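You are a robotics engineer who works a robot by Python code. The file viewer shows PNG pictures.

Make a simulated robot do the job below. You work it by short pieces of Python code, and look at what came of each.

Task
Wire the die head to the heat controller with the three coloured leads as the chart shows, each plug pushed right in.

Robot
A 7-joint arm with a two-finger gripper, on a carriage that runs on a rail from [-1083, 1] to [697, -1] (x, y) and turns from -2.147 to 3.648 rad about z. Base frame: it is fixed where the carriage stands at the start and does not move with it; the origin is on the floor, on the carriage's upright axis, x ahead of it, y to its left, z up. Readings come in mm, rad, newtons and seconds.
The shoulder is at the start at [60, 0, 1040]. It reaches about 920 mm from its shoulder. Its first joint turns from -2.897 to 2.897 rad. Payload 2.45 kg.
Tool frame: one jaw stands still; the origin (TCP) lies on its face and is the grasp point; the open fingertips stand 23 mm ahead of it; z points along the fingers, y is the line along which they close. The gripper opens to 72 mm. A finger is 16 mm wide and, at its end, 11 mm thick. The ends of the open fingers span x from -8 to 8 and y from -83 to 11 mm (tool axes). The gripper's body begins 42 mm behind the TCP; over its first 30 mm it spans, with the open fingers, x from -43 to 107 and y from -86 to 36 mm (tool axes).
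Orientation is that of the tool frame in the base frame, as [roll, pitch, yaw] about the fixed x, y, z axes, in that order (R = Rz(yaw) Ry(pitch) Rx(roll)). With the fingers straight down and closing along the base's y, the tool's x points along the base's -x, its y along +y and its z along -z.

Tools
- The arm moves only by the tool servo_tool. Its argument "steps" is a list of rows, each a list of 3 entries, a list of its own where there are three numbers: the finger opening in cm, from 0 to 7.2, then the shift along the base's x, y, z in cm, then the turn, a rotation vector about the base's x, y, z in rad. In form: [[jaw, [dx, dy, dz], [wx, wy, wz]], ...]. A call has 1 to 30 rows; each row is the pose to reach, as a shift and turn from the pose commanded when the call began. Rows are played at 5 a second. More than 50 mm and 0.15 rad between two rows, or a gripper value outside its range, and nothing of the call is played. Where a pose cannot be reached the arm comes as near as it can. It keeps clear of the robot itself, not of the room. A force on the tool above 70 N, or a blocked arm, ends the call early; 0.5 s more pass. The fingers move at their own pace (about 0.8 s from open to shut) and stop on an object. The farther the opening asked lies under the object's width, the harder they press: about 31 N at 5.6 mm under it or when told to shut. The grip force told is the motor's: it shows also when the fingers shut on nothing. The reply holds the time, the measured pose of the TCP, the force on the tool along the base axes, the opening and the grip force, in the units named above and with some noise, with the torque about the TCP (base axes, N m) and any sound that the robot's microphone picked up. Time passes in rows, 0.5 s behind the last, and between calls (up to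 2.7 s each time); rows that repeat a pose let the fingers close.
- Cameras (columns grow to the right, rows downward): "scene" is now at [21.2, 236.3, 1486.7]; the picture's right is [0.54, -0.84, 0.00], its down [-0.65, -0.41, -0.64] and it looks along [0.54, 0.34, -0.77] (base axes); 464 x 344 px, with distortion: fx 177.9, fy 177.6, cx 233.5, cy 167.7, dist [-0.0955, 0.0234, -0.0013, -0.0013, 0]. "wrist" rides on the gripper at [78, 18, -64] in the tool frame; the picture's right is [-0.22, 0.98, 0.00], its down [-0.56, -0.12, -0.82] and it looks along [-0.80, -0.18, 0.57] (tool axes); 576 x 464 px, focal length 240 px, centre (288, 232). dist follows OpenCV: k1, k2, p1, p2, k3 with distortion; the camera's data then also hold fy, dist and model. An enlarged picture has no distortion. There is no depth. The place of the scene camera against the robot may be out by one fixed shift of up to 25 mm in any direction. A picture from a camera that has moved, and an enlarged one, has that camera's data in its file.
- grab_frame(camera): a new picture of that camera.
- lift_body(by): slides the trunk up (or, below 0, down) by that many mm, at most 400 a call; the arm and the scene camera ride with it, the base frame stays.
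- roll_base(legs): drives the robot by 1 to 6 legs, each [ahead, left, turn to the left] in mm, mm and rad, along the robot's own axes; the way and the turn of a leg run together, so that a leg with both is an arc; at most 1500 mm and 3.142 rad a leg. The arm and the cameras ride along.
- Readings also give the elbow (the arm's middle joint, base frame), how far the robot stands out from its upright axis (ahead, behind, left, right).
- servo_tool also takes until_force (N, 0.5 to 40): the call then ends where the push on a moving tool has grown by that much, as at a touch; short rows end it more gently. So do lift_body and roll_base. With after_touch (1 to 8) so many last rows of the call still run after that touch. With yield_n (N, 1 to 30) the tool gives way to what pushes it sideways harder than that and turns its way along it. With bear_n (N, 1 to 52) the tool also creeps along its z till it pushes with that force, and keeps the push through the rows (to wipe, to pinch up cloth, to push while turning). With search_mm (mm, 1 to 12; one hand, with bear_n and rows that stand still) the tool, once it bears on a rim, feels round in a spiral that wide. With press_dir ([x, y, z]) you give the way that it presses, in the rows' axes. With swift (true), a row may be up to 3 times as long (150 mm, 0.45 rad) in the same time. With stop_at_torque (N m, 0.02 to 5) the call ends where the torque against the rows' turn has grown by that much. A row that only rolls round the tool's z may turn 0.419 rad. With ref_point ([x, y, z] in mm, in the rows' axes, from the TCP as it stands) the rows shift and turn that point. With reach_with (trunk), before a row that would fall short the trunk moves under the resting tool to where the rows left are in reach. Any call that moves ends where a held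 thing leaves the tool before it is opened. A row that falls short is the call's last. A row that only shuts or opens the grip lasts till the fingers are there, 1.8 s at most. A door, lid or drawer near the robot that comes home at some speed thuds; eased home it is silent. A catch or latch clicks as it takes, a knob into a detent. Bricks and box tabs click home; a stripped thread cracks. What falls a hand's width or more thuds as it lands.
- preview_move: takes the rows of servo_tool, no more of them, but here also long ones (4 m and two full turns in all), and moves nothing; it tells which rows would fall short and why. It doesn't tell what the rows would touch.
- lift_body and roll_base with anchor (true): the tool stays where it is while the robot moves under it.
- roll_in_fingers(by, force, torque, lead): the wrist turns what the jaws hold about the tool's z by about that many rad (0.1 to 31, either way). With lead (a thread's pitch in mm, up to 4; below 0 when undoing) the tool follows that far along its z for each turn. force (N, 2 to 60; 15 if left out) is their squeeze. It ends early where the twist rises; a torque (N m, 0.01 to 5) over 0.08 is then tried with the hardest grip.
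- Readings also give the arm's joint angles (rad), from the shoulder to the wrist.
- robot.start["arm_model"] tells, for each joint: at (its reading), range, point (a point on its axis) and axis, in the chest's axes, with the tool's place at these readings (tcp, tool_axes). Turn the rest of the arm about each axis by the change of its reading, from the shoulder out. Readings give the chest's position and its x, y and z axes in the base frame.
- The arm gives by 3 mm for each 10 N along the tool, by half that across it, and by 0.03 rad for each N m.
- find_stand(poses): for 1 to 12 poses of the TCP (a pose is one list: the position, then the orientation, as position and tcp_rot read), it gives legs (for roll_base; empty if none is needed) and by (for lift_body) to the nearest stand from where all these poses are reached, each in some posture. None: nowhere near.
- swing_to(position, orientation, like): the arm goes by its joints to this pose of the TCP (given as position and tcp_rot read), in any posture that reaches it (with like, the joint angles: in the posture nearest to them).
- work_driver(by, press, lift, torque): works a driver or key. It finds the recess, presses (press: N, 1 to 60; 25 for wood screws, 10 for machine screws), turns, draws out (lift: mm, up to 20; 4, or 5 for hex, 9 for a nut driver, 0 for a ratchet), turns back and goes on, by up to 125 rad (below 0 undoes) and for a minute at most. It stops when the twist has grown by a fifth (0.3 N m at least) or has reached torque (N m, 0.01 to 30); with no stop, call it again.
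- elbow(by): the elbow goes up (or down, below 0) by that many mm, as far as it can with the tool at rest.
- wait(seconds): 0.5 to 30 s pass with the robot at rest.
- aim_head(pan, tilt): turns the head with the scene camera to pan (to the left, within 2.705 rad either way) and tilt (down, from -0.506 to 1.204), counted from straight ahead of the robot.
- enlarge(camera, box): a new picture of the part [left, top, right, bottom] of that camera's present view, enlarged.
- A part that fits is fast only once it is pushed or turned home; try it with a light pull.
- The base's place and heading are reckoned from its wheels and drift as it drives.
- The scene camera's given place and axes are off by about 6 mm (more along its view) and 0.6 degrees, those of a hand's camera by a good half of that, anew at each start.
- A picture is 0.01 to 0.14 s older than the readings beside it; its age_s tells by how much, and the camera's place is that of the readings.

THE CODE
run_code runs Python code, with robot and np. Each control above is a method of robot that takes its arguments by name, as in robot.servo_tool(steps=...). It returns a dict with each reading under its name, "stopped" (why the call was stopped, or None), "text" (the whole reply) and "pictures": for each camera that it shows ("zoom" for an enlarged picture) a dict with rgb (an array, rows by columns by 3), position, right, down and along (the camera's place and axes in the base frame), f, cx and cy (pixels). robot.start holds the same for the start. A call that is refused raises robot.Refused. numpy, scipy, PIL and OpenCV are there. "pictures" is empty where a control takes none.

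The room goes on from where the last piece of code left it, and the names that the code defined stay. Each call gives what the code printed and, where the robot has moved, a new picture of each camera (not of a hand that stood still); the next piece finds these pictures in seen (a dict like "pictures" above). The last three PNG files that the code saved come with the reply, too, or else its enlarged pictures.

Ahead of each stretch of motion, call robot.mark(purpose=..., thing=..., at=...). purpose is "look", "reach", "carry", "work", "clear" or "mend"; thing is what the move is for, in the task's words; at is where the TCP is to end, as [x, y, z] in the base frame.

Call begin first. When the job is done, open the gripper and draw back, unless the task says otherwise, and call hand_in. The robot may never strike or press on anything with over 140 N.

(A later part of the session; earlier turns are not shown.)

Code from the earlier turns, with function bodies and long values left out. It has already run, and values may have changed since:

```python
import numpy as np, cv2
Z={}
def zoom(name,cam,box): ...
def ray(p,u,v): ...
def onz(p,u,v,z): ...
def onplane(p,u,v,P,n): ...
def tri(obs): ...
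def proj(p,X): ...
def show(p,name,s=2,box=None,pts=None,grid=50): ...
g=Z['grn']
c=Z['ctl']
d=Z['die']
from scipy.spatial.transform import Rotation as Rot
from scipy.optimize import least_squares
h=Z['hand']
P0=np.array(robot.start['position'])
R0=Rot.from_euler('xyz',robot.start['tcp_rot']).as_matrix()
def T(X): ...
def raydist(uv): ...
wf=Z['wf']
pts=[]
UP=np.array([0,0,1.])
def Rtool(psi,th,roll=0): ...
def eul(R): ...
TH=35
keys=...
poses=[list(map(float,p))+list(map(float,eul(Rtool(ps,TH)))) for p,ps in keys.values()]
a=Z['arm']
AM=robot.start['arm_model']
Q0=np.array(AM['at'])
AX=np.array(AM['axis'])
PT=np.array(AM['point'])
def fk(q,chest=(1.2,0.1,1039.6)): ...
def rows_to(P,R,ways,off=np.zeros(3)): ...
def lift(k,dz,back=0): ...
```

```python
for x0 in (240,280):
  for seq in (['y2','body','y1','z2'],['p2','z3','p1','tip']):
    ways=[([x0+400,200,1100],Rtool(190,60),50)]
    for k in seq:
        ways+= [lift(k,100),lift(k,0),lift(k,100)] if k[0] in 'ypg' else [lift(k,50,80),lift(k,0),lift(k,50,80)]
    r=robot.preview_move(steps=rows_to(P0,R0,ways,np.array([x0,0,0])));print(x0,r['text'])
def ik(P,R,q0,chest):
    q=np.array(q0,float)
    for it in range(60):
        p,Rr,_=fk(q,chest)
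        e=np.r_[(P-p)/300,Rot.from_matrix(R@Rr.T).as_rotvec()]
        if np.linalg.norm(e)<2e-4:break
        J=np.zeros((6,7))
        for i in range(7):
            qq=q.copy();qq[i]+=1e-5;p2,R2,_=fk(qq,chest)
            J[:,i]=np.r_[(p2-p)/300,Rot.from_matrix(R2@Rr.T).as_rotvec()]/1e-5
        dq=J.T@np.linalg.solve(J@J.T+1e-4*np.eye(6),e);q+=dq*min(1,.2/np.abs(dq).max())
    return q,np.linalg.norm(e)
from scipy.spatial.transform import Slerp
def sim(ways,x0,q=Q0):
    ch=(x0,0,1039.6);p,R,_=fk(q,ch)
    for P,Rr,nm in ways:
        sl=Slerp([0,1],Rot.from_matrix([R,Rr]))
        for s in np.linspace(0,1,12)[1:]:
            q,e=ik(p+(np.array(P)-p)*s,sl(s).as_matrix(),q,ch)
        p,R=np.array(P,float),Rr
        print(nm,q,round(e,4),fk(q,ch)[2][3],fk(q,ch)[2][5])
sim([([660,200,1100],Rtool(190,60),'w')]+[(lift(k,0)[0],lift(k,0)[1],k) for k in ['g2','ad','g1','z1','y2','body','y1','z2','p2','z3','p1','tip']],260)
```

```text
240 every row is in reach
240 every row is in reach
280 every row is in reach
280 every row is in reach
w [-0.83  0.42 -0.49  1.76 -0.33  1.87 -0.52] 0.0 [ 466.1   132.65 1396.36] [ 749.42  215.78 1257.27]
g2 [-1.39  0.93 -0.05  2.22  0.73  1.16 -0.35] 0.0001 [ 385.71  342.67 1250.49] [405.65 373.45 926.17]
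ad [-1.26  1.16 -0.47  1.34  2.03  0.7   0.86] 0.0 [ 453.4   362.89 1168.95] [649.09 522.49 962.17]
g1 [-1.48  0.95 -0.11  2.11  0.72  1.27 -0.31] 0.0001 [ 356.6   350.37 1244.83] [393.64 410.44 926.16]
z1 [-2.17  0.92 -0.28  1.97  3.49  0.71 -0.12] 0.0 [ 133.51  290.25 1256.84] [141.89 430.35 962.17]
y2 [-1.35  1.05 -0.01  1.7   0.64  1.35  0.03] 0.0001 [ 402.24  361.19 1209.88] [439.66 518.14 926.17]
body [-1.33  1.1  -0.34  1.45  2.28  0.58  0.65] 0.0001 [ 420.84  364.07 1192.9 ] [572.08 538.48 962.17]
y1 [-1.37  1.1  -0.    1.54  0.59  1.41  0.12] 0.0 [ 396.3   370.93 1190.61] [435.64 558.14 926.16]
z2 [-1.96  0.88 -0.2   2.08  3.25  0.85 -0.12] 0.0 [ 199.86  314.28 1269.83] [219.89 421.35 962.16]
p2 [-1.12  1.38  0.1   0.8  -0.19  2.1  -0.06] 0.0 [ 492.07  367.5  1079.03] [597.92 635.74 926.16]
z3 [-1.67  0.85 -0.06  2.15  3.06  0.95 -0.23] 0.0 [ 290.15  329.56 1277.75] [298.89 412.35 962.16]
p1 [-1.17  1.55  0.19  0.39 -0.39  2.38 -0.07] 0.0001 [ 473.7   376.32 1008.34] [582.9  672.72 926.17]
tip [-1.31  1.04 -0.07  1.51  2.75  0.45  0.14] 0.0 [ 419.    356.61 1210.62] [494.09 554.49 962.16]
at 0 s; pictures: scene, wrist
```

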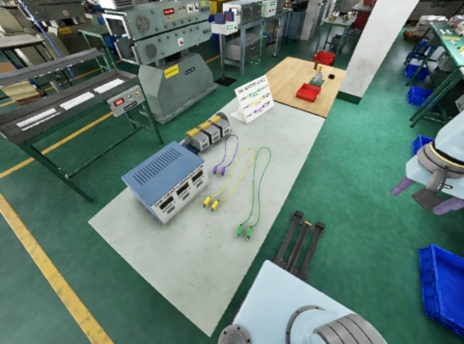

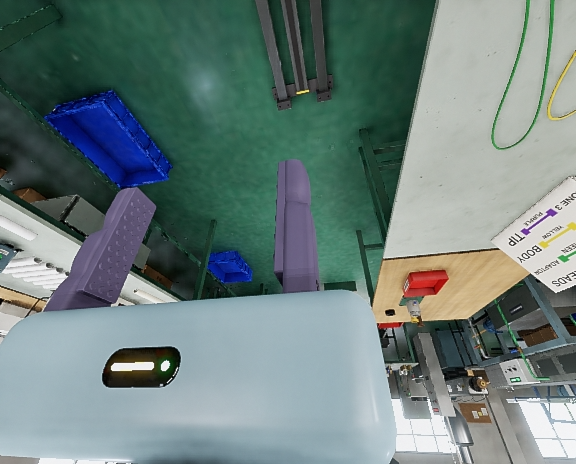

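```python
robot.mark(purpose='reach',thing='green lead',at=[639,37,1210])
r=robot.roll_base(legs=[[280,0,0]]);print(r['text'])
robot.mark(purpose='look',thing='heat controller, die head and leads',at=[639,37,1210])
r=robot.aim_head(pan=1.4,tilt=1.05);print(r['text'])
last=r
```

```text
clock: 2.1
position: [642.6, 36.3, 1210.3]
tcp_rot: [-3.141, 0.0, -3.141]
wrist_force: [-0.4, 0.1, -0.2]
torque: [-0.01, 0.01, -0.01]
width: 72.2
grasp_force: 0.1
joint angles: [-0.815, -0.178, -0.586, 2.004, -0.552, 1.532, -0.183]
elbow: [332.4, -44.0, 1445.7]
trunk travel left (down, up): [-523.0, 67.0]
robot x, y, heading: [284.1, -2.0, 0.002]
stands out: [624.0, 1576.0, 261.0, 219.0]
chest position: [283.0, -0.1, 1039.6]
chest axes: [[1.0, 0.0, 0.0002], [0.0, 1.0, 0.0], [-0.0002, 0.0, 1.0]]
head pan, tilt: [0.565, 0.881]
clock: 3.7
position: [642.9, 37.3, 1210.9]
tcp_rot: [-3.141, 0.0, -3.141]
wrist_force: [0.7, 0.4, -0.6]
torque: [0.01, 0.0, 0.0]
width: 72.2
grasp_force: 0.0
joint angles: [-0.815, -0.178, -0.586, 2.004, -0.552, 1.532, -0.183]
elbow: [332.4, -44.0, 1445.7]
trunk travel left (down, up): [-523.0, 67.0]
robot x, y, heading: [287.8, -1.2, -0.005]
stands out: [623.0, 1577.0, 289.0, 219.0]
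chest position: [283.1, -0.1, 1038.9]
chest axes: [[1.0, 0.0, 0.0], [0.0, 1.0, 0.0], [0.0, 0.0, 1.0]]
head pan, tilt: [1.4, 1.049]
at 4 s; pictures: scene, wrist
```

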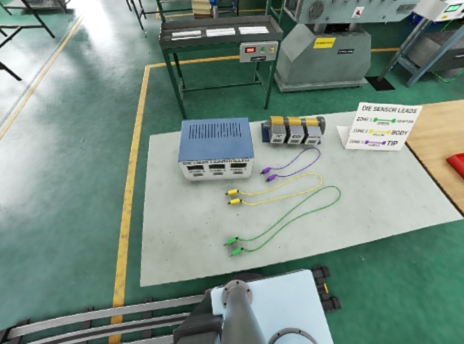

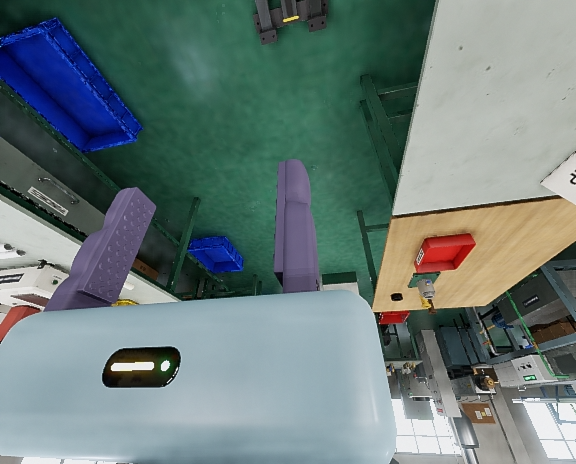

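```python
print({a:b for a,b in seen['scene'].items() if a!='rgb'})
zoom('ctl2','scene',[180,140,260,200]);show(Z['ctl2'],'a')
zoom('die2','scene',[258,105,330,160]);show(Z['die2'],'b')
zoom('grn2','scene',[212,228,252,262]);show(Z['grn2'],'c')
```

```text
{'position': array([ 237.7,  265.4, 1471.6]), 'right': array([ 0.99, -0.17,  0.  ]), 'down': array([-0.15, -0.85, -0.5 ]), 'along': array([ 0.08,  0.49, -0.87]), 'f': 177.9, 'cx': 233.5, 'cy': 167.7, 'fy': 177.6, 'dist': array([-0.1 ,  0.02, -0.  , -0.  ,  0.  ]), 'model': 'radial', 'age_s': 0.035}
at 4 s; pictures: a.png, b.png, c.png
```

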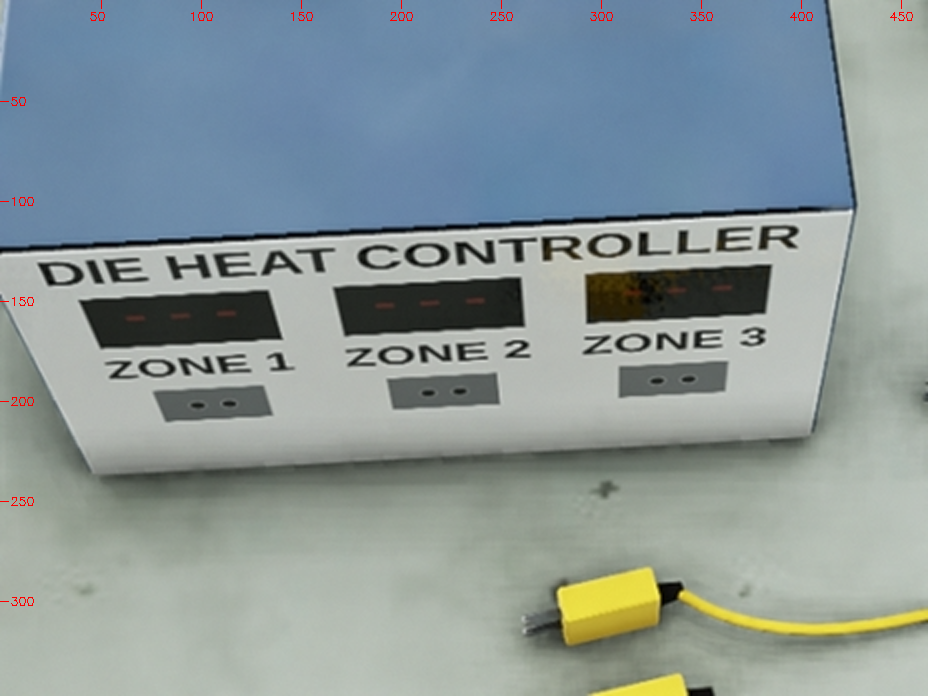

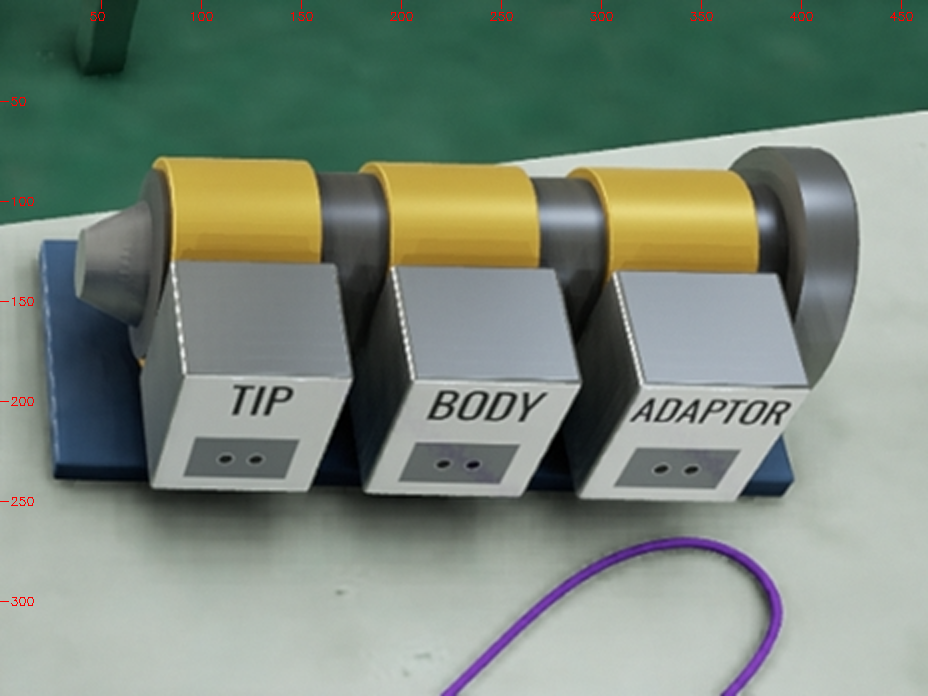

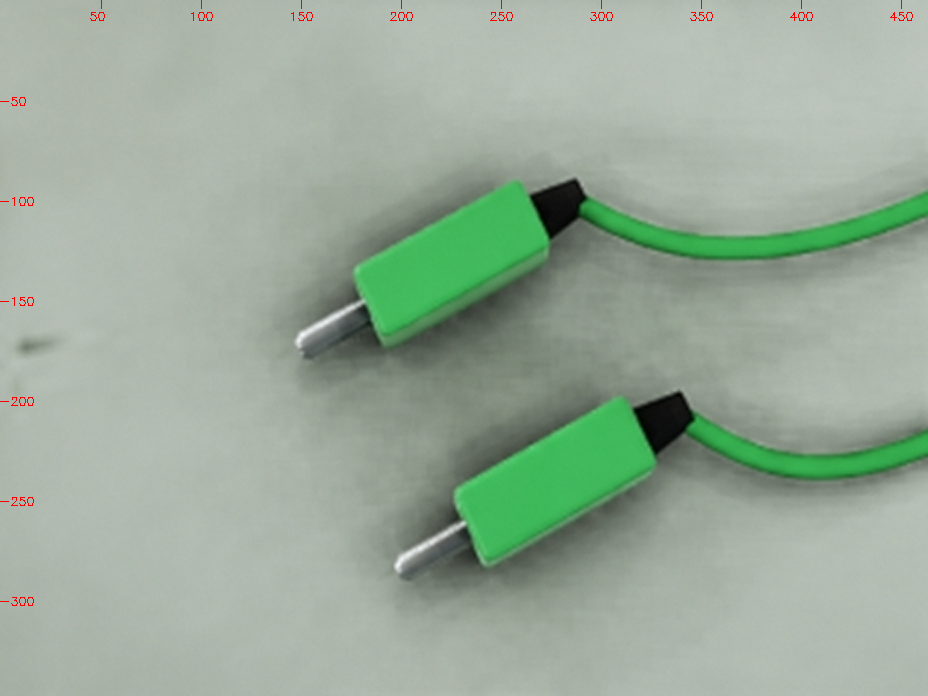

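```python
c2=Z['ctl2'];d2=Z['die2'];g2z=Z['grn2']
def T2(p,a,q,b): return tri([(p,a[0]/2,a[1]/2),(q,b[0]/2,b[1]/2)])
S0={}
for nm,p,a,q,b in [('z1a',c,(335,538),c2,(197,405)),('z1b',c,(358,517),c2,(229,403)),('z2a',c,(497,391),c2,(428,393)),('z2b',c,(518,373),c2,(460,391)),('z3a',c,(643,259),c2,(657,381)),('z3b',c,(662,243),c2,(688,379)),
 ('BL',c,(270,683),c2,(92,473)),('BR',c,(748,245),c2,(812,435)),('TR',c,(706,12),c2,(855,208)),('spot',c,(655,377),c2,(605,489)),
 ('ta',d,(400,479),d2,(225,459)),('tb',d,(418,467),d2,(255,460)),('ba',d,(529,395),d2,(443,464)),('bb',d,(546,384),d2,(473,465)),('aa',d,(648,316),d2,(661,469)),('ab',d,(664,306),d2,(691,470)),
 ('dTL',d,(345,430),d2,(185,376)),('dTR',d,(694,208),d2,(808,389)),('dBL',d,(364,533),d2,(152,488)),('dplate',d,(709,308),d2,(782,497)),
 ('g1r',g,(380,260),g2z,(532,205)),('g1f',g,(350,404),g2z,(369,300)),('g2r',g,(548,306),g2z,(638,425)),('g2f',g,(522,450),g2z,(470,525))]:
    S0[nm]=T2(p,a,q,b);print(nm,S0[nm])
```

```text
z1a (array([147.56, 615.82, 839.66]), [0.66, 0.66])
z1b (array([158.57, 615.07, 839.03]), [0.68, 0.68])
z2a (array([227.72, 607.26, 839.42]), [0.97, 0.97])
z2b (array([238.91, 606.76, 837.98]), [0.83, 0.83])
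z3a (array([307.69, 598.03, 840.29]), [1.14, 1.14])
z3b (array([318.7 , 597.14, 839.51]), [0.94, 0.94])
BL (array([100.42, 621.2 , 791.1 ]), [0.95, 0.95])
BR (array([369.27, 599.13, 774.4 ]), [0.85, 0.85])
TR (array([368.56, 596.49, 938.95]), [1.61, 1.61])
spot (array([286.55, 584.55, 786.64]), [0.91, 0.91])
ta (array([513.27, 731.33, 839.88]), [1.16, 1.16])
tb (array([524.29, 729.4 , 839.54]), [1.3, 1.3])
ba (array([592.43, 715.61, 839.58]), [1.23, 1.23])
bb (array([603.25, 713.33, 839.58]), [1.28, 1.28])
aa (array([670.03, 698.75, 841.43]), [1.55, 1.55])
ab (array([680.71, 696.35, 841.48]), [1.53, 1.53])
dTL (array([490.48, 736.57, 884.81]), [1.19, 1.19])
dTR (array([702.18, 691.42, 888.62]), [1.76, 1.76])
dBL (array([490.29, 736.99, 820.88]), [1.5, 1.5])
dplate (array([751.9 , 716.54, 783.46]), [1.33, 1.33])
g1r (array([260.49, 356.08, 806.61]), [0.83, 0.83])
g1f (array([228.84, 345.3 , 804.08]), [0.5, 0.5])
g2r (array([272.56, 317.36, 805.48]), [1.03, 1.03])
g2f (array([240.65, 306.59, 805.15]), [0.83, 0.83])
at 4 s; pictures: none, as the robot has not moved
```

```python
np.set_printoptions(precision=4,suppress=True,linewidth=150)
for i in range(4):
    r=robot.grab_frame(camera='wrist');p=r['pictures']['wrist'];print(p['position'],p['right'],p['down'],p['along'],p['f'],r.get('position'))
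print(r['text'])
zoom('mp','wrist',[60,175,180,310]);show(Z['mp'],'a')
zoom('fp','wrist',[240,150,350,300]);show(Z['fp'],'b')
print({a:b for a,b in Z['mp'].items() if a!='rgb'})
```

```text
[ 565.1   53.7 1272.7] [0.2174 0.9761 0.0012] [ 0.5601 -0.1257  0.8188] [ 0.7993 -0.1774 -0.5741] 240.2 None
[ 565.1   53.7 1272.7] [0.2174 0.9761 0.0012] [ 0.5601 -0.1257  0.8188] [ 0.7993 -0.1774 -0.5741] 240.2 None
[ 565.1   53.7 1272.7] [0.2174 0.9761 0.0012] [ 0.5601 -0.1257  0.8188] [ 0.7993 -0.1774 -0.5741] 240.2 None
[ 565.1   53.7 1272.7] [0.2174 0.9761 0.0012] [ 0.5601 -0.1257  0.8188] [ 0.7993 -0.1774 -0.5741] 240.2 None
taken
{'position': array([ 565.1,   53.7, 1272.7]), 'right': array([0.2174, 0.9761, 0.0012]), 'down': array([ 0.5601, -0.1257,  0.8188]), 'along': array([ 0.7993, -0.1774, -0.5741]), 'f': 825.6, 'cx': 865.4, 'cy': 195.9, 'age_s': 0.045}
at 4 s; pictures: a.png, b.png
```

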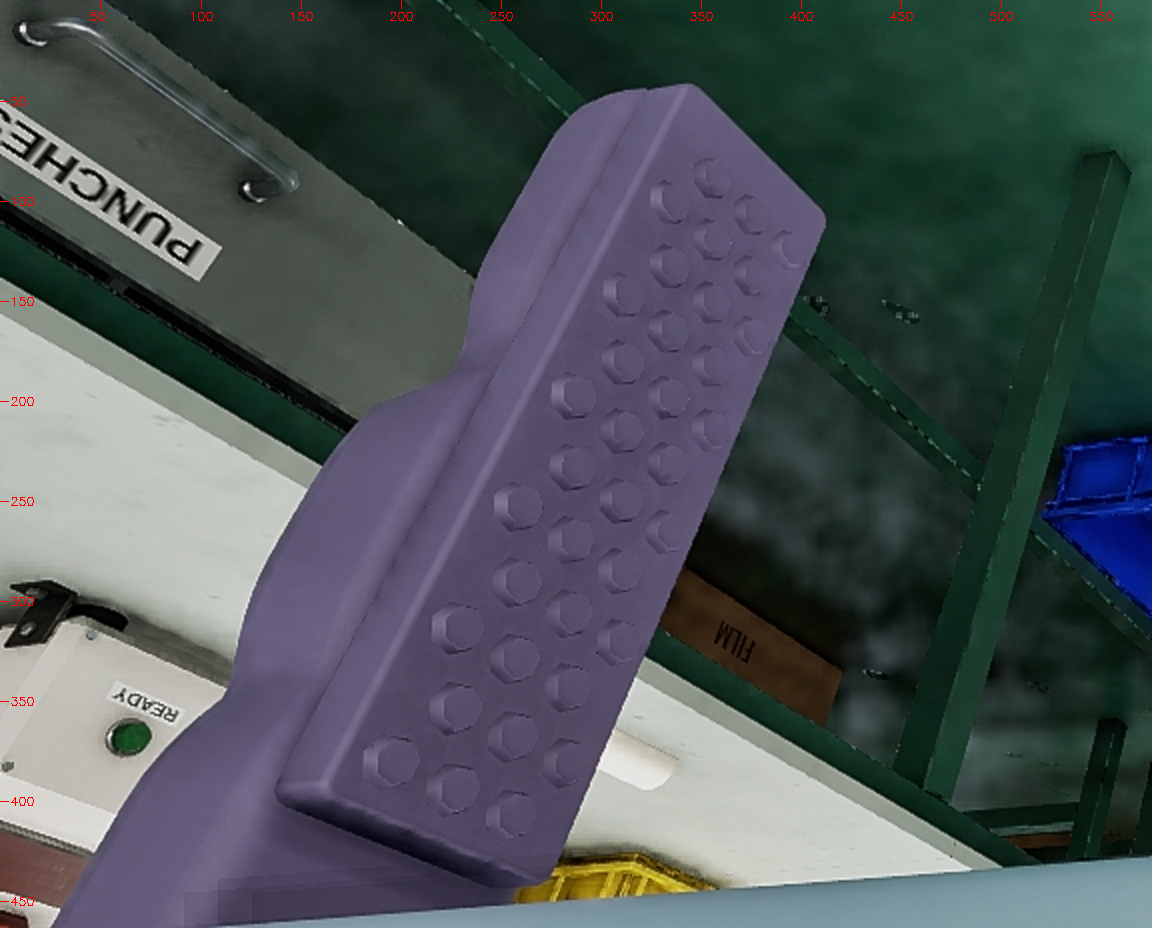

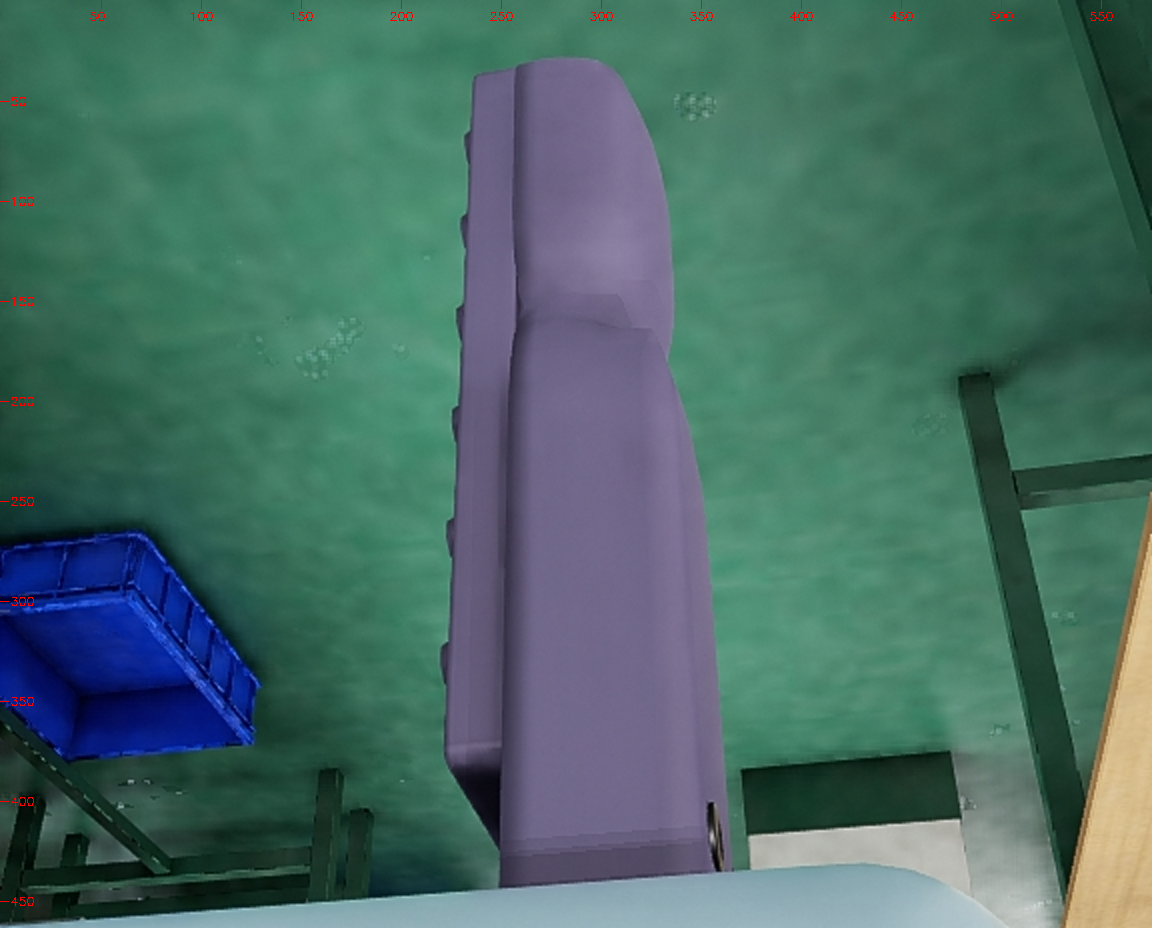

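```python
w0=robot.start['pictures']['wrist'];w1=Z['mp']
Rn=Rot.from_euler('xyz',[np.pi,0,np.pi]).as_matrix()
def camR(p): return np.c_[p['right'],p['down'],p['along']]
RC0=Rot.from_matrix([Rn.T@camR(w0),Rn.T@camR(w1)]).mean().as_matrix();print(RC0)
def pc(p,Xc): return np.array([p['cx']+p['f']*Xc[0]/Xc[2],p['cy']+p['f']*Xc[1]/Xc[2]])
def res(v):
    t=v[:3];R=RC0@Rot.from_rotvec(v[3:6]).as_matrix();zb=v[6];hw=v[7]
    o=[]
    for p,uv,X in [(Z['mp'],(692,85),(hw,-72.5,23)),(Z['mp'],(828,216),(-hw,-72.5,23)),(Z['mp'],(322,795),(hw,-72.5,zb)),(Z['mp'],(545,885),(-hw,-72.5,zb)),(Z['fp'],(474,75),(hw,.3,23)),(Z['fp'],(445,748),(hw,.3,zb))]:
        o+=list((pc(p,R.T@(np.array(X)-t))-(np.array(uv)+.5)/2)/1.5)
    return np.r_[o,v[3:6]/0.005,(hw-8)/.3,(t-[78,17,-64])/4]
s=least_squares(res,[78,18,-64,0,0,0,-23,8]);print(s.x,s.fun)
print(np.sqrt(np.diag(np.linalg.inv(s.jac.T@s.jac))))
```

```text
[[-0.2172 -0.5603 -0.7993]
 [ 0.9761 -0.1248 -0.1778]
 [-0.0002 -0.8188  0.574 ]]
[ 73.9775  19.4939 -64.4968   0.0067   0.0006  -0.0021 -30.7747   7.5692] [-0.4408 -0.4015 -0.4816  1.084   0.5998 -0.8962  0.2178 -0.0257 -0.6497 -1.183   0.3573  1.3238  1.3457  0.1157 -0.4183 -1.4359 -1.0056  0.6235
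 -0.1242]
[0.4438 0.2917 0.5857 0.0032 0.0038 0.002  0.3008 0.1043]
at 4 s; pictures: none, as the robot has not moved
```

```python
from scipy.interpolate import PchipInterpolator, CubicSpline
np.set_printoptions(precision=2,suppress=True,linewidth=150)
CAL=dict(t=s.x[:3].copy(),R=RC0@Rot.from_rotvec(s.x[3:6]).as_matrix())
class St: pass
st=St();st.P=np.array([642.8,37.0,1210.1]);st.R=Rn.copy();st.j=72.;st.log=[]
def meas(r): return np.array(r['position']),Rot.from_euler('xyz',r['tcp_rot']).as_matrix()
def plan(ways,v=36,w=0.11,nmin=2,ease=True):
    Ps=[st.P]+[np.array(x[0],float) for x in ways];Rs=[st.R]+[x[1] for x in ways];Js=[st.j]+[x[2] for x in ways]
    rv=[Rot.from_matrix(R@st.R.T).as_rotvec() for R in Rs]
    seg=[max(np.linalg.norm(Ps[i+1]-Ps[i])/v,Rot.from_matrix(Rs[i+1]@Rs[i].T).magnitude()/w,0.05) for i in range(len(ways))]
    u=np.r_[0,np.cumsum(seg)];f=PchipInterpolator(u,np.c_[Ps,rv,Js])
    n=max(nmin,int(np.ceil(u[-1]*(1.25 if ease else 1))))
    while True:
        t=np.arange(1,n+1)/n
        if ease: t=0.5*t+0.5*(3*t*t-2*t**3)
        Y=f(t*u[-1]);D=np.diff(np.r_[[np.r_[st.P,0,0,0,st.j]],Y],axis=0)
        if np.linalg.norm(D[:,:3],axis=1).max()<49 and np.linalg.norm(D[:,3:6],axis=1).max()<0.147:break
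        n+=1
    return [[float(np.clip(y[6],0,72)/10),list(map(float,(y[:3]-st.P)/10)),list(map(float,y[3:6]))] for y in Y]
def play(rows,**kw):
    r=robot.servo_tool(steps=rows,**kw);P,R=meas(r)
    if r['stopped']: st.P,st.R=P,R
    else:
        st.P=st.P+np.array(rows[-1][1])*10;st.R=Rot.from_rotvec(rows[-1][2]).as_matrix()@st.R
    st.j=rows[-1][0]*10;st.last=r;st.log.append(r)
    print('stop',r['stopped'],'| P',P,'dP',P-st.P,'dR',np.round(Rot.from_matrix(R@st.R.T).as_rotvec(),4).tolist(),'F',r['wrist_force'],'T',r['torque'],'w',r['width'],r['grasp_force'],'q',r['joint angles'],'el',r['elbow'])
    ex=[l for l in r['text'].split('\n') if l.split(':')[0] not in('clock','position','tcp_rot','wrist_force','torque','width','grasp_force','joint angles','elbow','trunk travel left (down, up)','robot x, y, heading','stands out','chest position','chest axes','head pan, tilt')]
    if ex: print(ex)
    return r
def go(ways,hold=0,v=36,w=0.11,nmin=2,ease=True,**kw):
    rows=plan(ways,v,w,nmin,ease);rows+=[rows[-1]]*hold
    return play(rows,**kw)
V={}
def view(name):
    r=robot.grab_frame(camera='wrist');p=r['pictures']['wrist']
    V[name]=dict(full=p,Pc=st.P.copy(),Rc=st.R.copy(),Pm=meas(st.last)[0],Rm=meas(st.last)[1],w=st.last['width'],z={})
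    return V[name]
def vz(name,key,box):
    V[name]['z'][key]=zoom(name+key,'wrist',[int(b) for b in box]);return V[name]['z'][key]
ways=[([480,230,1090],Rtool(190,62),60),([320,345,950],Rtool(199,35),46)]
rows=plan(ways);print(len(rows),robot.preview_move(steps=rows)['text'])
robot.mark(purpose='reach',thing='green lead plug',at=[320,345,950])
play(rows);view('A');
```

```text
19 every row is in reach
stop None | P [320.2 344.3 948.2] dP [ 0.2 -0.7 -1.8] dR [-0.0009, 0.0019, 0.0013] F [-0.5, 0.3, -0.2] T [-0.03, -0.02, -0.01] w 45.7 0.0 q [-1.26, 0.625, 0.028, 2.189, 0.412, 1.372, -0.091] el [425.0, 254.9, 1344.7]
["joints allow a turn about the tool's z of: [2.793, -4.712]"]
at 8 s; pictures: scene, wrist
```

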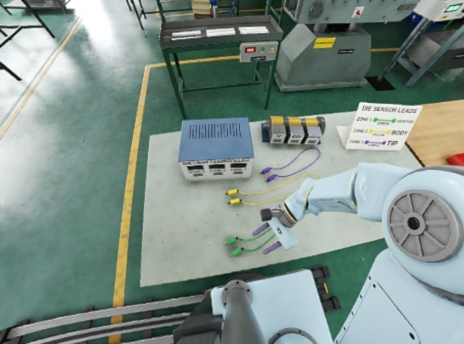

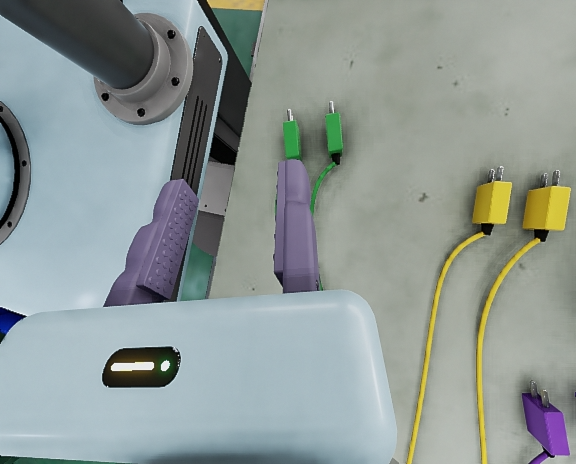

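```python
show(vz('A','g',[265,90,361,170]),'a')
show(vz('A','y',[466,160,576,250]),'b')
zoom('hand2','scene',[215,185,335,275]);show(Z['hand2'],'c')
```

```text
at 8 s; pictures: a.png, b.png, c.png
```

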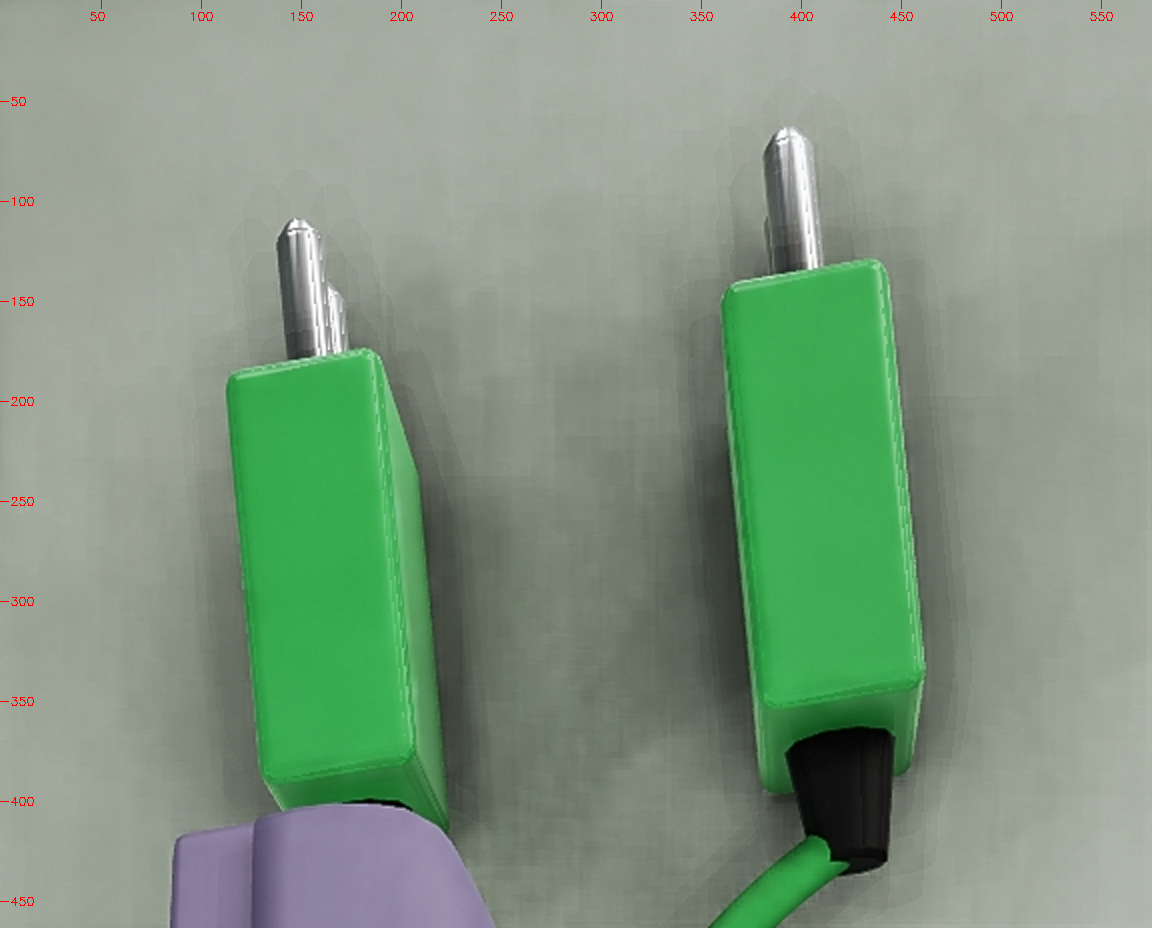

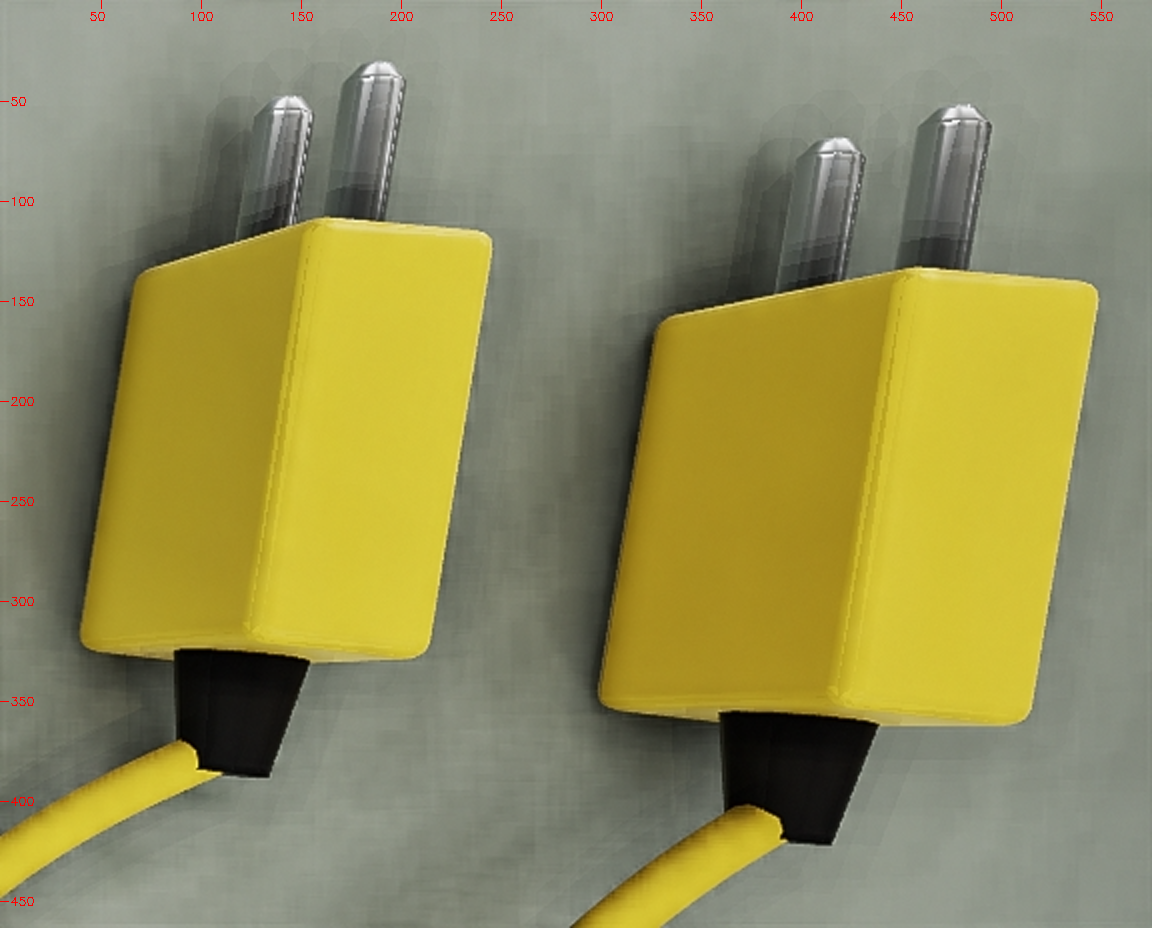

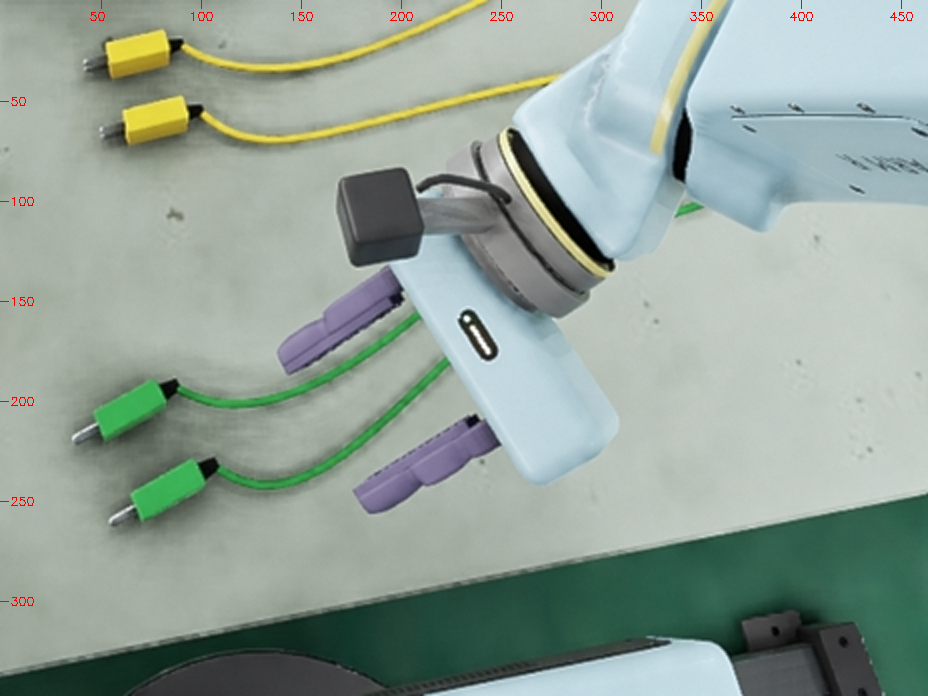

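```python
from scipy.spatial import ConvexHull
from scipy import ndimage as ndi
pw=st.last['pictures']['wrist'];Pm,Rm=meas(st.last)
print(Rm.T@(pw['position']-Pm),R0.T@(w0['position']-P0),Rm.T@(V['A']['full']['position']-Pm))
def chroma(im,col):
    im=im.astype(float);R,G,B=im[...,0],im[...,1],im[...,2];mx=im.max(2)+15
    return {'g':G-np.maximum(R,B),'y':np.minimum(R,G)-B,'p':np.minimum(R,B)-G}[col]/mx
THR={'g':0.24,'y':0.36,'p':0.24}
def edges(p,col):
    im=p['rgb'];ch=cv2.GaussianBlur(chroma(im,col),(0,0),0.7)
    m=(ch>THR[col]).astype(np.uint8)
    cs,_=cv2.findContours(m,cv2.RETR_EXTERNAL,cv2.CHAIN_APPROX_NONE)
    q=np.vstack([c[:,0,:] for c in cs if len(c)>60]).astype(float)[::2]
    sm=cv2.GaussianBlur(m.astype(float),(0,0),2);gy,gx=np.gradient(sm)
    n=-np.c_[gx[q[:,1].astype(int),q[:,0].astype(int)],gy[q[:,1].astype(int),q[:,0].astype(int)]];n/=np.linalg.norm(n,axis=1)[:,None]+1e-9
    H,W=m.shape;ok=(q[:,0]>6)&(q[:,0]<W-7)&(q[:,1]>6)&(q[:,1]<H-7);q,n=q[ok],n[ok]
    out=np.clip(np.round(q+5*n).astype(int),0,[W-1,H-1]);o=cv2.blur(im,(3,3))[out[:,1],out[:,0]].astype(float)
    fing=(np.minimum(o[:,0],o[:,2])-o[:,1]>3)&(o[:,2]-o[:,1]>12);dark=o.max(1)<28
    ok=~fing&~dark;q,n=q[ok],n[ok]
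    ts=np.arange(-3,3.01,.25);prof=np.array([ndi.map_coordinates(ch,[(q+t*n)[:,1],(q+t*n)[:,0]],order=1) for t in ts]).T
    mid=(prof[:,0]+prof[:,-1])/2;k=(prof>mid[:,None]).sum(1);return q+n*(ts[0]+.25*(k-.5))[:,None]+.5
sph=np.array([[np.cos(a)*np.cos(b),np.sin(a)*np.cos(b),np.sin(b)] for a in np.linspace(0,np.pi/2,4) for b in np.linspace(0,np.pi/2,4)])
SG=np.array([[i,j,k] for i in(-1,1) for j in(-1,1) for k in(-1,1)])
def boxpts(D,rr=1.0): return np.vstack([sg*(np.array(D)/2-rr+rr*sph) for sg in SG])
def camp(Pt,Rt): return Pt+Rt@CAL['t'],Rt@CAL['R']
def prj(p,cam,X):
    Xc=(np.atleast_2d(X)-cam[0])@cam[1];return np.c_[p['cx']+p['f']*Xc[:,0]/Xc[:,2],p['cy']+p['f']*Xc[:,1]/Xc[:,2]]
def hulld(uv,q):
    e=ConvexHull(uv).equations;return (q@e[:,:2].T+e[:,2]).max(1)
def Rplug(psi,edge,pitch=0,roll=0):
    return Rot.from_euler('ZYX',[psi,pitch,roll+(90 if edge else 0)],degrees=True).as_matrix()
def back(p,cam,uv,z):
    dd=cam[1]@np.array([(uv[0]-p['cx'])/p['f'],(uv[1]-p['cy'])/p['f'],1]);return cam[0]+dd*(z-cam[0][2])/dd[2]
def tpose(v):
    return (v['Pc']+v['Pm'])/2,Rot.from_matrix([v['Rc'],v['Rm']]).mean().as_matrix()
camA=camp(*tpose(V['A']));pg=V['A']['z']['g'];py=V['A']['z']['y']
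Eg=edges(pg,'g');Ey=edges(py,'y')
E=[Eg[(Eg[:,0]<290)],Eg[(Eg[:,0]>290)&(Eg[:,1]<402)],Ey[(Ey[:,0]<270)&(Ey[:,1]<340)],Ey[(Ey[:,0]>270)&(Ey[:,1]<370)]];PP=[pg,pg,py,py]
init=[back(pg,camA,(160,285),812),back(pg,camA,(412,243),812),back(py,camA,(185,220),812),back(py,camA,(485,250),812)]
def res(v):
    D=[35,v[0],v[1]];o=[]
    for i in range(4):
        x,y,ps=v[3+3*i:6+3*i];X=boxpts(D)@Rplug(ps,True).T+[x,y,v[2]+D[1]/2]
        o+=list(hulld(prj(PP[i],camA,X),E[i]))
    return np.array(o)
v0=[25,13,787]+sum([[p[0],p[1],ps] for p,ps in zip(init,[199,199,187,187])],[])
s=least_squares(res,v0,loss='soft_l1');s=least_squares(res,s.x,loss='cauchy');print(s.x,np.median(np.abs(s.fun)))
show(pg,'a',pts=Eg[::4]-.5)
```

```text
Traceback (most recent call last):
  File "code19", line 4, in <module>
    pw=st.last['pictures']['wrist'];Pm,Rm=meas(st.last)
       ~~~~~~~~~~~~~~~~~~~^^^^^^^^^
KeyError: 'wrist'
at 8 s; pictures: none, as the robot has not moved
```

```python
Pm,Rm=meas(st.last)
print(R0.T@(w0['position']-P0),Rm.T@(V['A']['full']['position']-Pm))
def chroma(im,col):
    im=im.astype(float);R,G,B=im[...,0],im[...,1],im[...,2];mx=im.max(2)+15
    return {'g':G-np.maximum(R,B),'y':np.minimum(R,G)-B,'p':np.minimum(R,B)-G}[col]/mx
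THR={'g':0.24,'y':0.36,'p':0.24}
def edges(p,col):
    im=p['rgb'];ch=cv2.GaussianBlur(chroma(im,col),(0,0),0.7)
    m=(ch>THR[col]).astype(np.uint8)
    cs,_=cv2.findContours(m,cv2.RETR_EXTERNAL,cv2.CHAIN_APPROX_NONE)
    q=np.vstack([c[:,0,:] for c in cs if len(c)>60]).astype(float)[::2]
    sm=cv2.GaussianBlur(m.astype(float),(0,0),2);gy,gx=np.gradient(sm)
    n=-np.c_[gx[q[:,1].astype(int),q[:,0].astype(int)],gy[q[:,1].astype(int),q[:,0].astype(int)]];n/=np.linalg.norm(n,axis=1)[:,None]+1e-9
    H,W=m.shape;ok=(q[:,0]>6)&(q[:,0]<W-7)&(q[:,1]>6)&(q[:,1]<H-7);q,n=q[ok],n[ok]
    out=np.clip(np.round(q+5*n).astype(int),0,[W-1,H-1]);o=cv2.blur(im,(3,3))[out[:,1],out[:,0]].astype(float)
    fing=(np.minimum(o[:,0],o[:,2])-o[:,1]>3)&(o[:,2]-o[:,1]>12);dark=o.max(1)<28
    ok=~fing&~dark;q,n=q[ok],n[ok]
    ts=np.arange(-3,3.01,.25);prof=np.array([ndi.map_coordinates(ch,[(q+t*n)[:,1],(q+t*n)[:,0]],order=1) for t in ts]).T
    mid=(prof[:,0]+prof[:,-1])/2;k=(prof>mid[:,None]).sum(1);return q+n*(ts[0]+.25*(k-.5))[:,None]+.5
sph=np.array([[np.cos(a)*np.cos(b),np.sin(a)*np.cos(b),np.sin(b)] for a in np.linspace(0,np.pi/2,4) for b in np.linspace(0,np.pi/2,4)])
SG=np.array([[i,j,k] for i in(-1,1) for j in(-1,1) for k in(-1,1)])
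def boxpts(D,rr=1.0): return np.vstack([sg*(np.array(D)/2-rr+rr*sph) for sg in SG])
def camp(Pt,Rt): return Pt+Rt@CAL['t'],Rt@CAL['R']
def prj(p,cam,X):
    Xc=(np.atleast_2d(X)-cam[0])@cam[1];return np.c_[p['cx']+p['f']*Xc[:,0]/Xc[:,2],p['cy']+p['f']*Xc[:,1]/Xc[:,2]]
def hulld(uv,q):
    e=ConvexHull(uv).equations;return (q@e[:,:2].T+e[:,2]).max(1)
def Rplug(psi,edge,pitch=0,roll=0):
    return Rot.from_euler('ZYX',[psi,pitch,roll+(90 if edge else 0)],degrees=True).as_matrix()
def back(p,cam,uv,z):
    dd=cam[1]@np.array([(uv[0]-p['cx'])/p['f'],(uv[1]-p['cy'])/p['f'],1]);return cam[0]+dd*(z-cam[0][2])/dd[2]
def tpose(v):
    return (v['Pc']+v['Pm'])/2,Rot.from_matrix([v['Rc'],v['Rm']]).mean().as_matrix()
camA=camp(*tpose(V['A']));pg=V['A']['z']['g'];py=V['A']['z']['y']
Eg=edges(pg,'g');Ey=edges(py,'y')
E=[Eg[(Eg[:,0]<290)],Eg[(Eg[:,0]>290)&(Eg[:,1]<402)],Ey[(Ey[:,0]<270)&(Ey[:,1]<340)],Ey[(Ey[:,0]>270)&(Ey[:,1]<370)]];PP=[pg,pg,py,py]
init=[back(pg,camA,(160,285),812),back(pg,camA,(412,243),812),back(py,camA,(185,220),812),back(py,camA,(485,250),812)]
def res(v):
    D=[35,v[0],v[1]];o=[]
    for i in range(4):
        x,y,ps=v[3+3*i:6+3*i];X=boxpts(D)@Rplug(ps,True).T+[x,y,v[2]+D[1]/2]
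        o+=list(hulld(prj(PP[i],camA,X),E[i]))
    return np.array(o)
v0=[25,13,787]+sum([[p[0],p[1],ps] for p,ps in zip(init,[199,199,187,187])],[])
s=least_squares(res,v0,loss='soft_l1');s=least_squares(res,s.x,loss='cauchy');print(s.x,np.median(np.abs(s.fun)))
show(pg,'a',pts=Eg[::4]-.5)
```

```text
[ 78.89  15.61 -64.31] [ 78.92  16.1  -62.71]
[ 25.16  13.5  791.25 243.55 310.1  197.09 231.17 349.73 197.02 271.04 498.26 184.23 267.8  539.66 184.32] 0.3174621953287726
at 8 s; pictures: a.png
```

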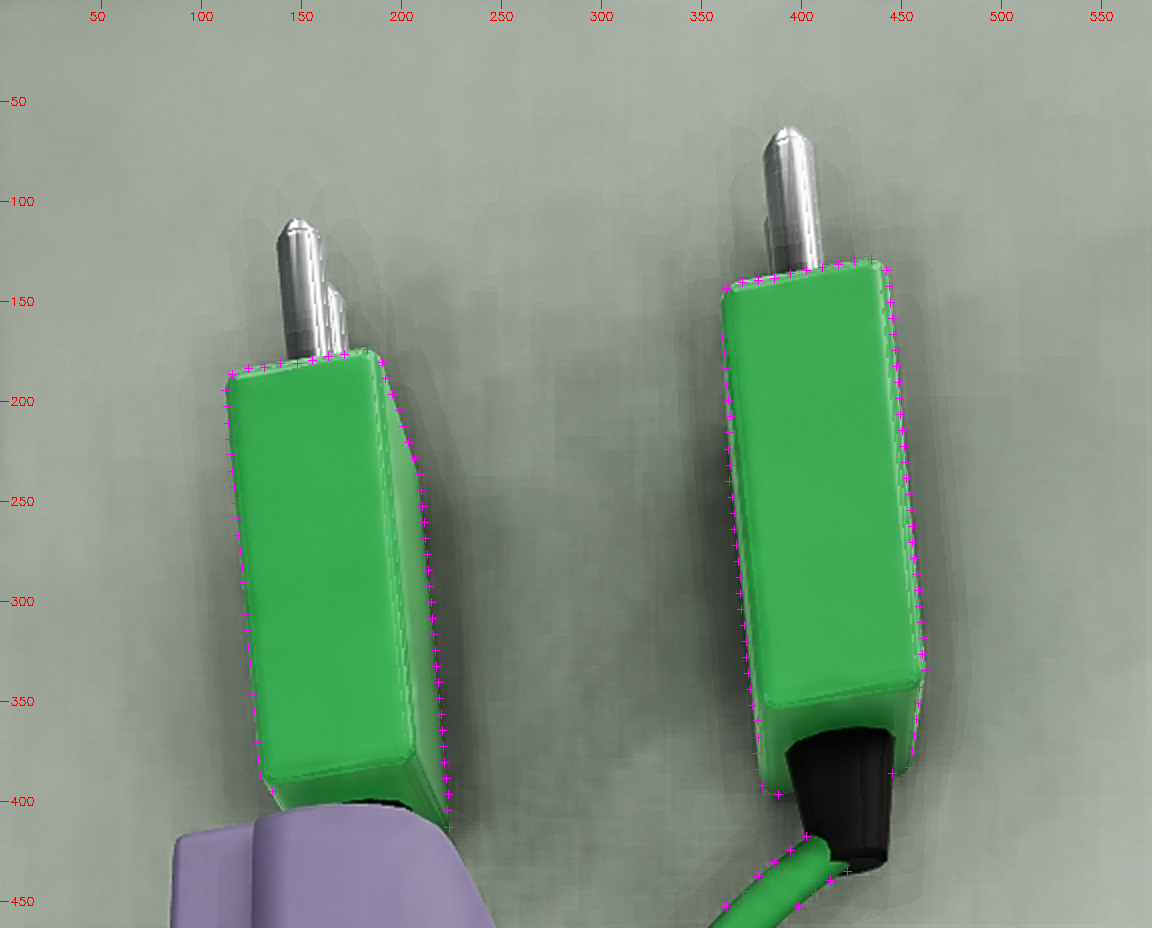

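```python
TZ=791.5;D=np.array([35,25.2,13.4])
def hv(psi): return np.array([np.cos(np.radians(psi)),np.sin(np.radians(psi)),0])
def tcp_for(Cxy,psi,lat,h,fw=-1):
    # lowest pad corner at fw along the plug from its middle, lat along tool y, h over the table
    R=Rtool(psi,TH);ap=np.r_[Cxy[:2],TZ+h]+hv(psi)*fw+R[:,1]*lat
    return ap-R@np.array([-8,0,23])
C=np.array([243.55,310.1]);psi=197.1;R=Rtool(psi,TH)
P=tcp_for(C,psi,D[2]/2+5,18)-R[:,2]*30+UP*22
print(P)
robot.mark(purpose='reach',thing='green lead plug',at=list(map(float,tcp_for(C,psi,D[2]/2+5,18))))
go([(P,R,46)],v=25);view('B');
show(vz('B','g',[210,50,390,200]),'a')
```

```text
[278.18 332.99 868.45]
stop None | P [278.5 332.1 867.6] dP [ 0.32 -0.89 -0.85] dR [-0.0023, 0.0004, 0.0041] F [0.4, 0.5, 0.5] T [0.0, 0.01, 0.01] w 45.7 0.0 q [-1.333, 0.81, 0.049, 2.255, 0.695, 1.136, -0.204] el [415.6, 312.3, 1294.6]
["joints allow a turn about the tool's z of: [2.618, -4.712]"]
at 9 s; pictures: scene, wrist, a.png
```

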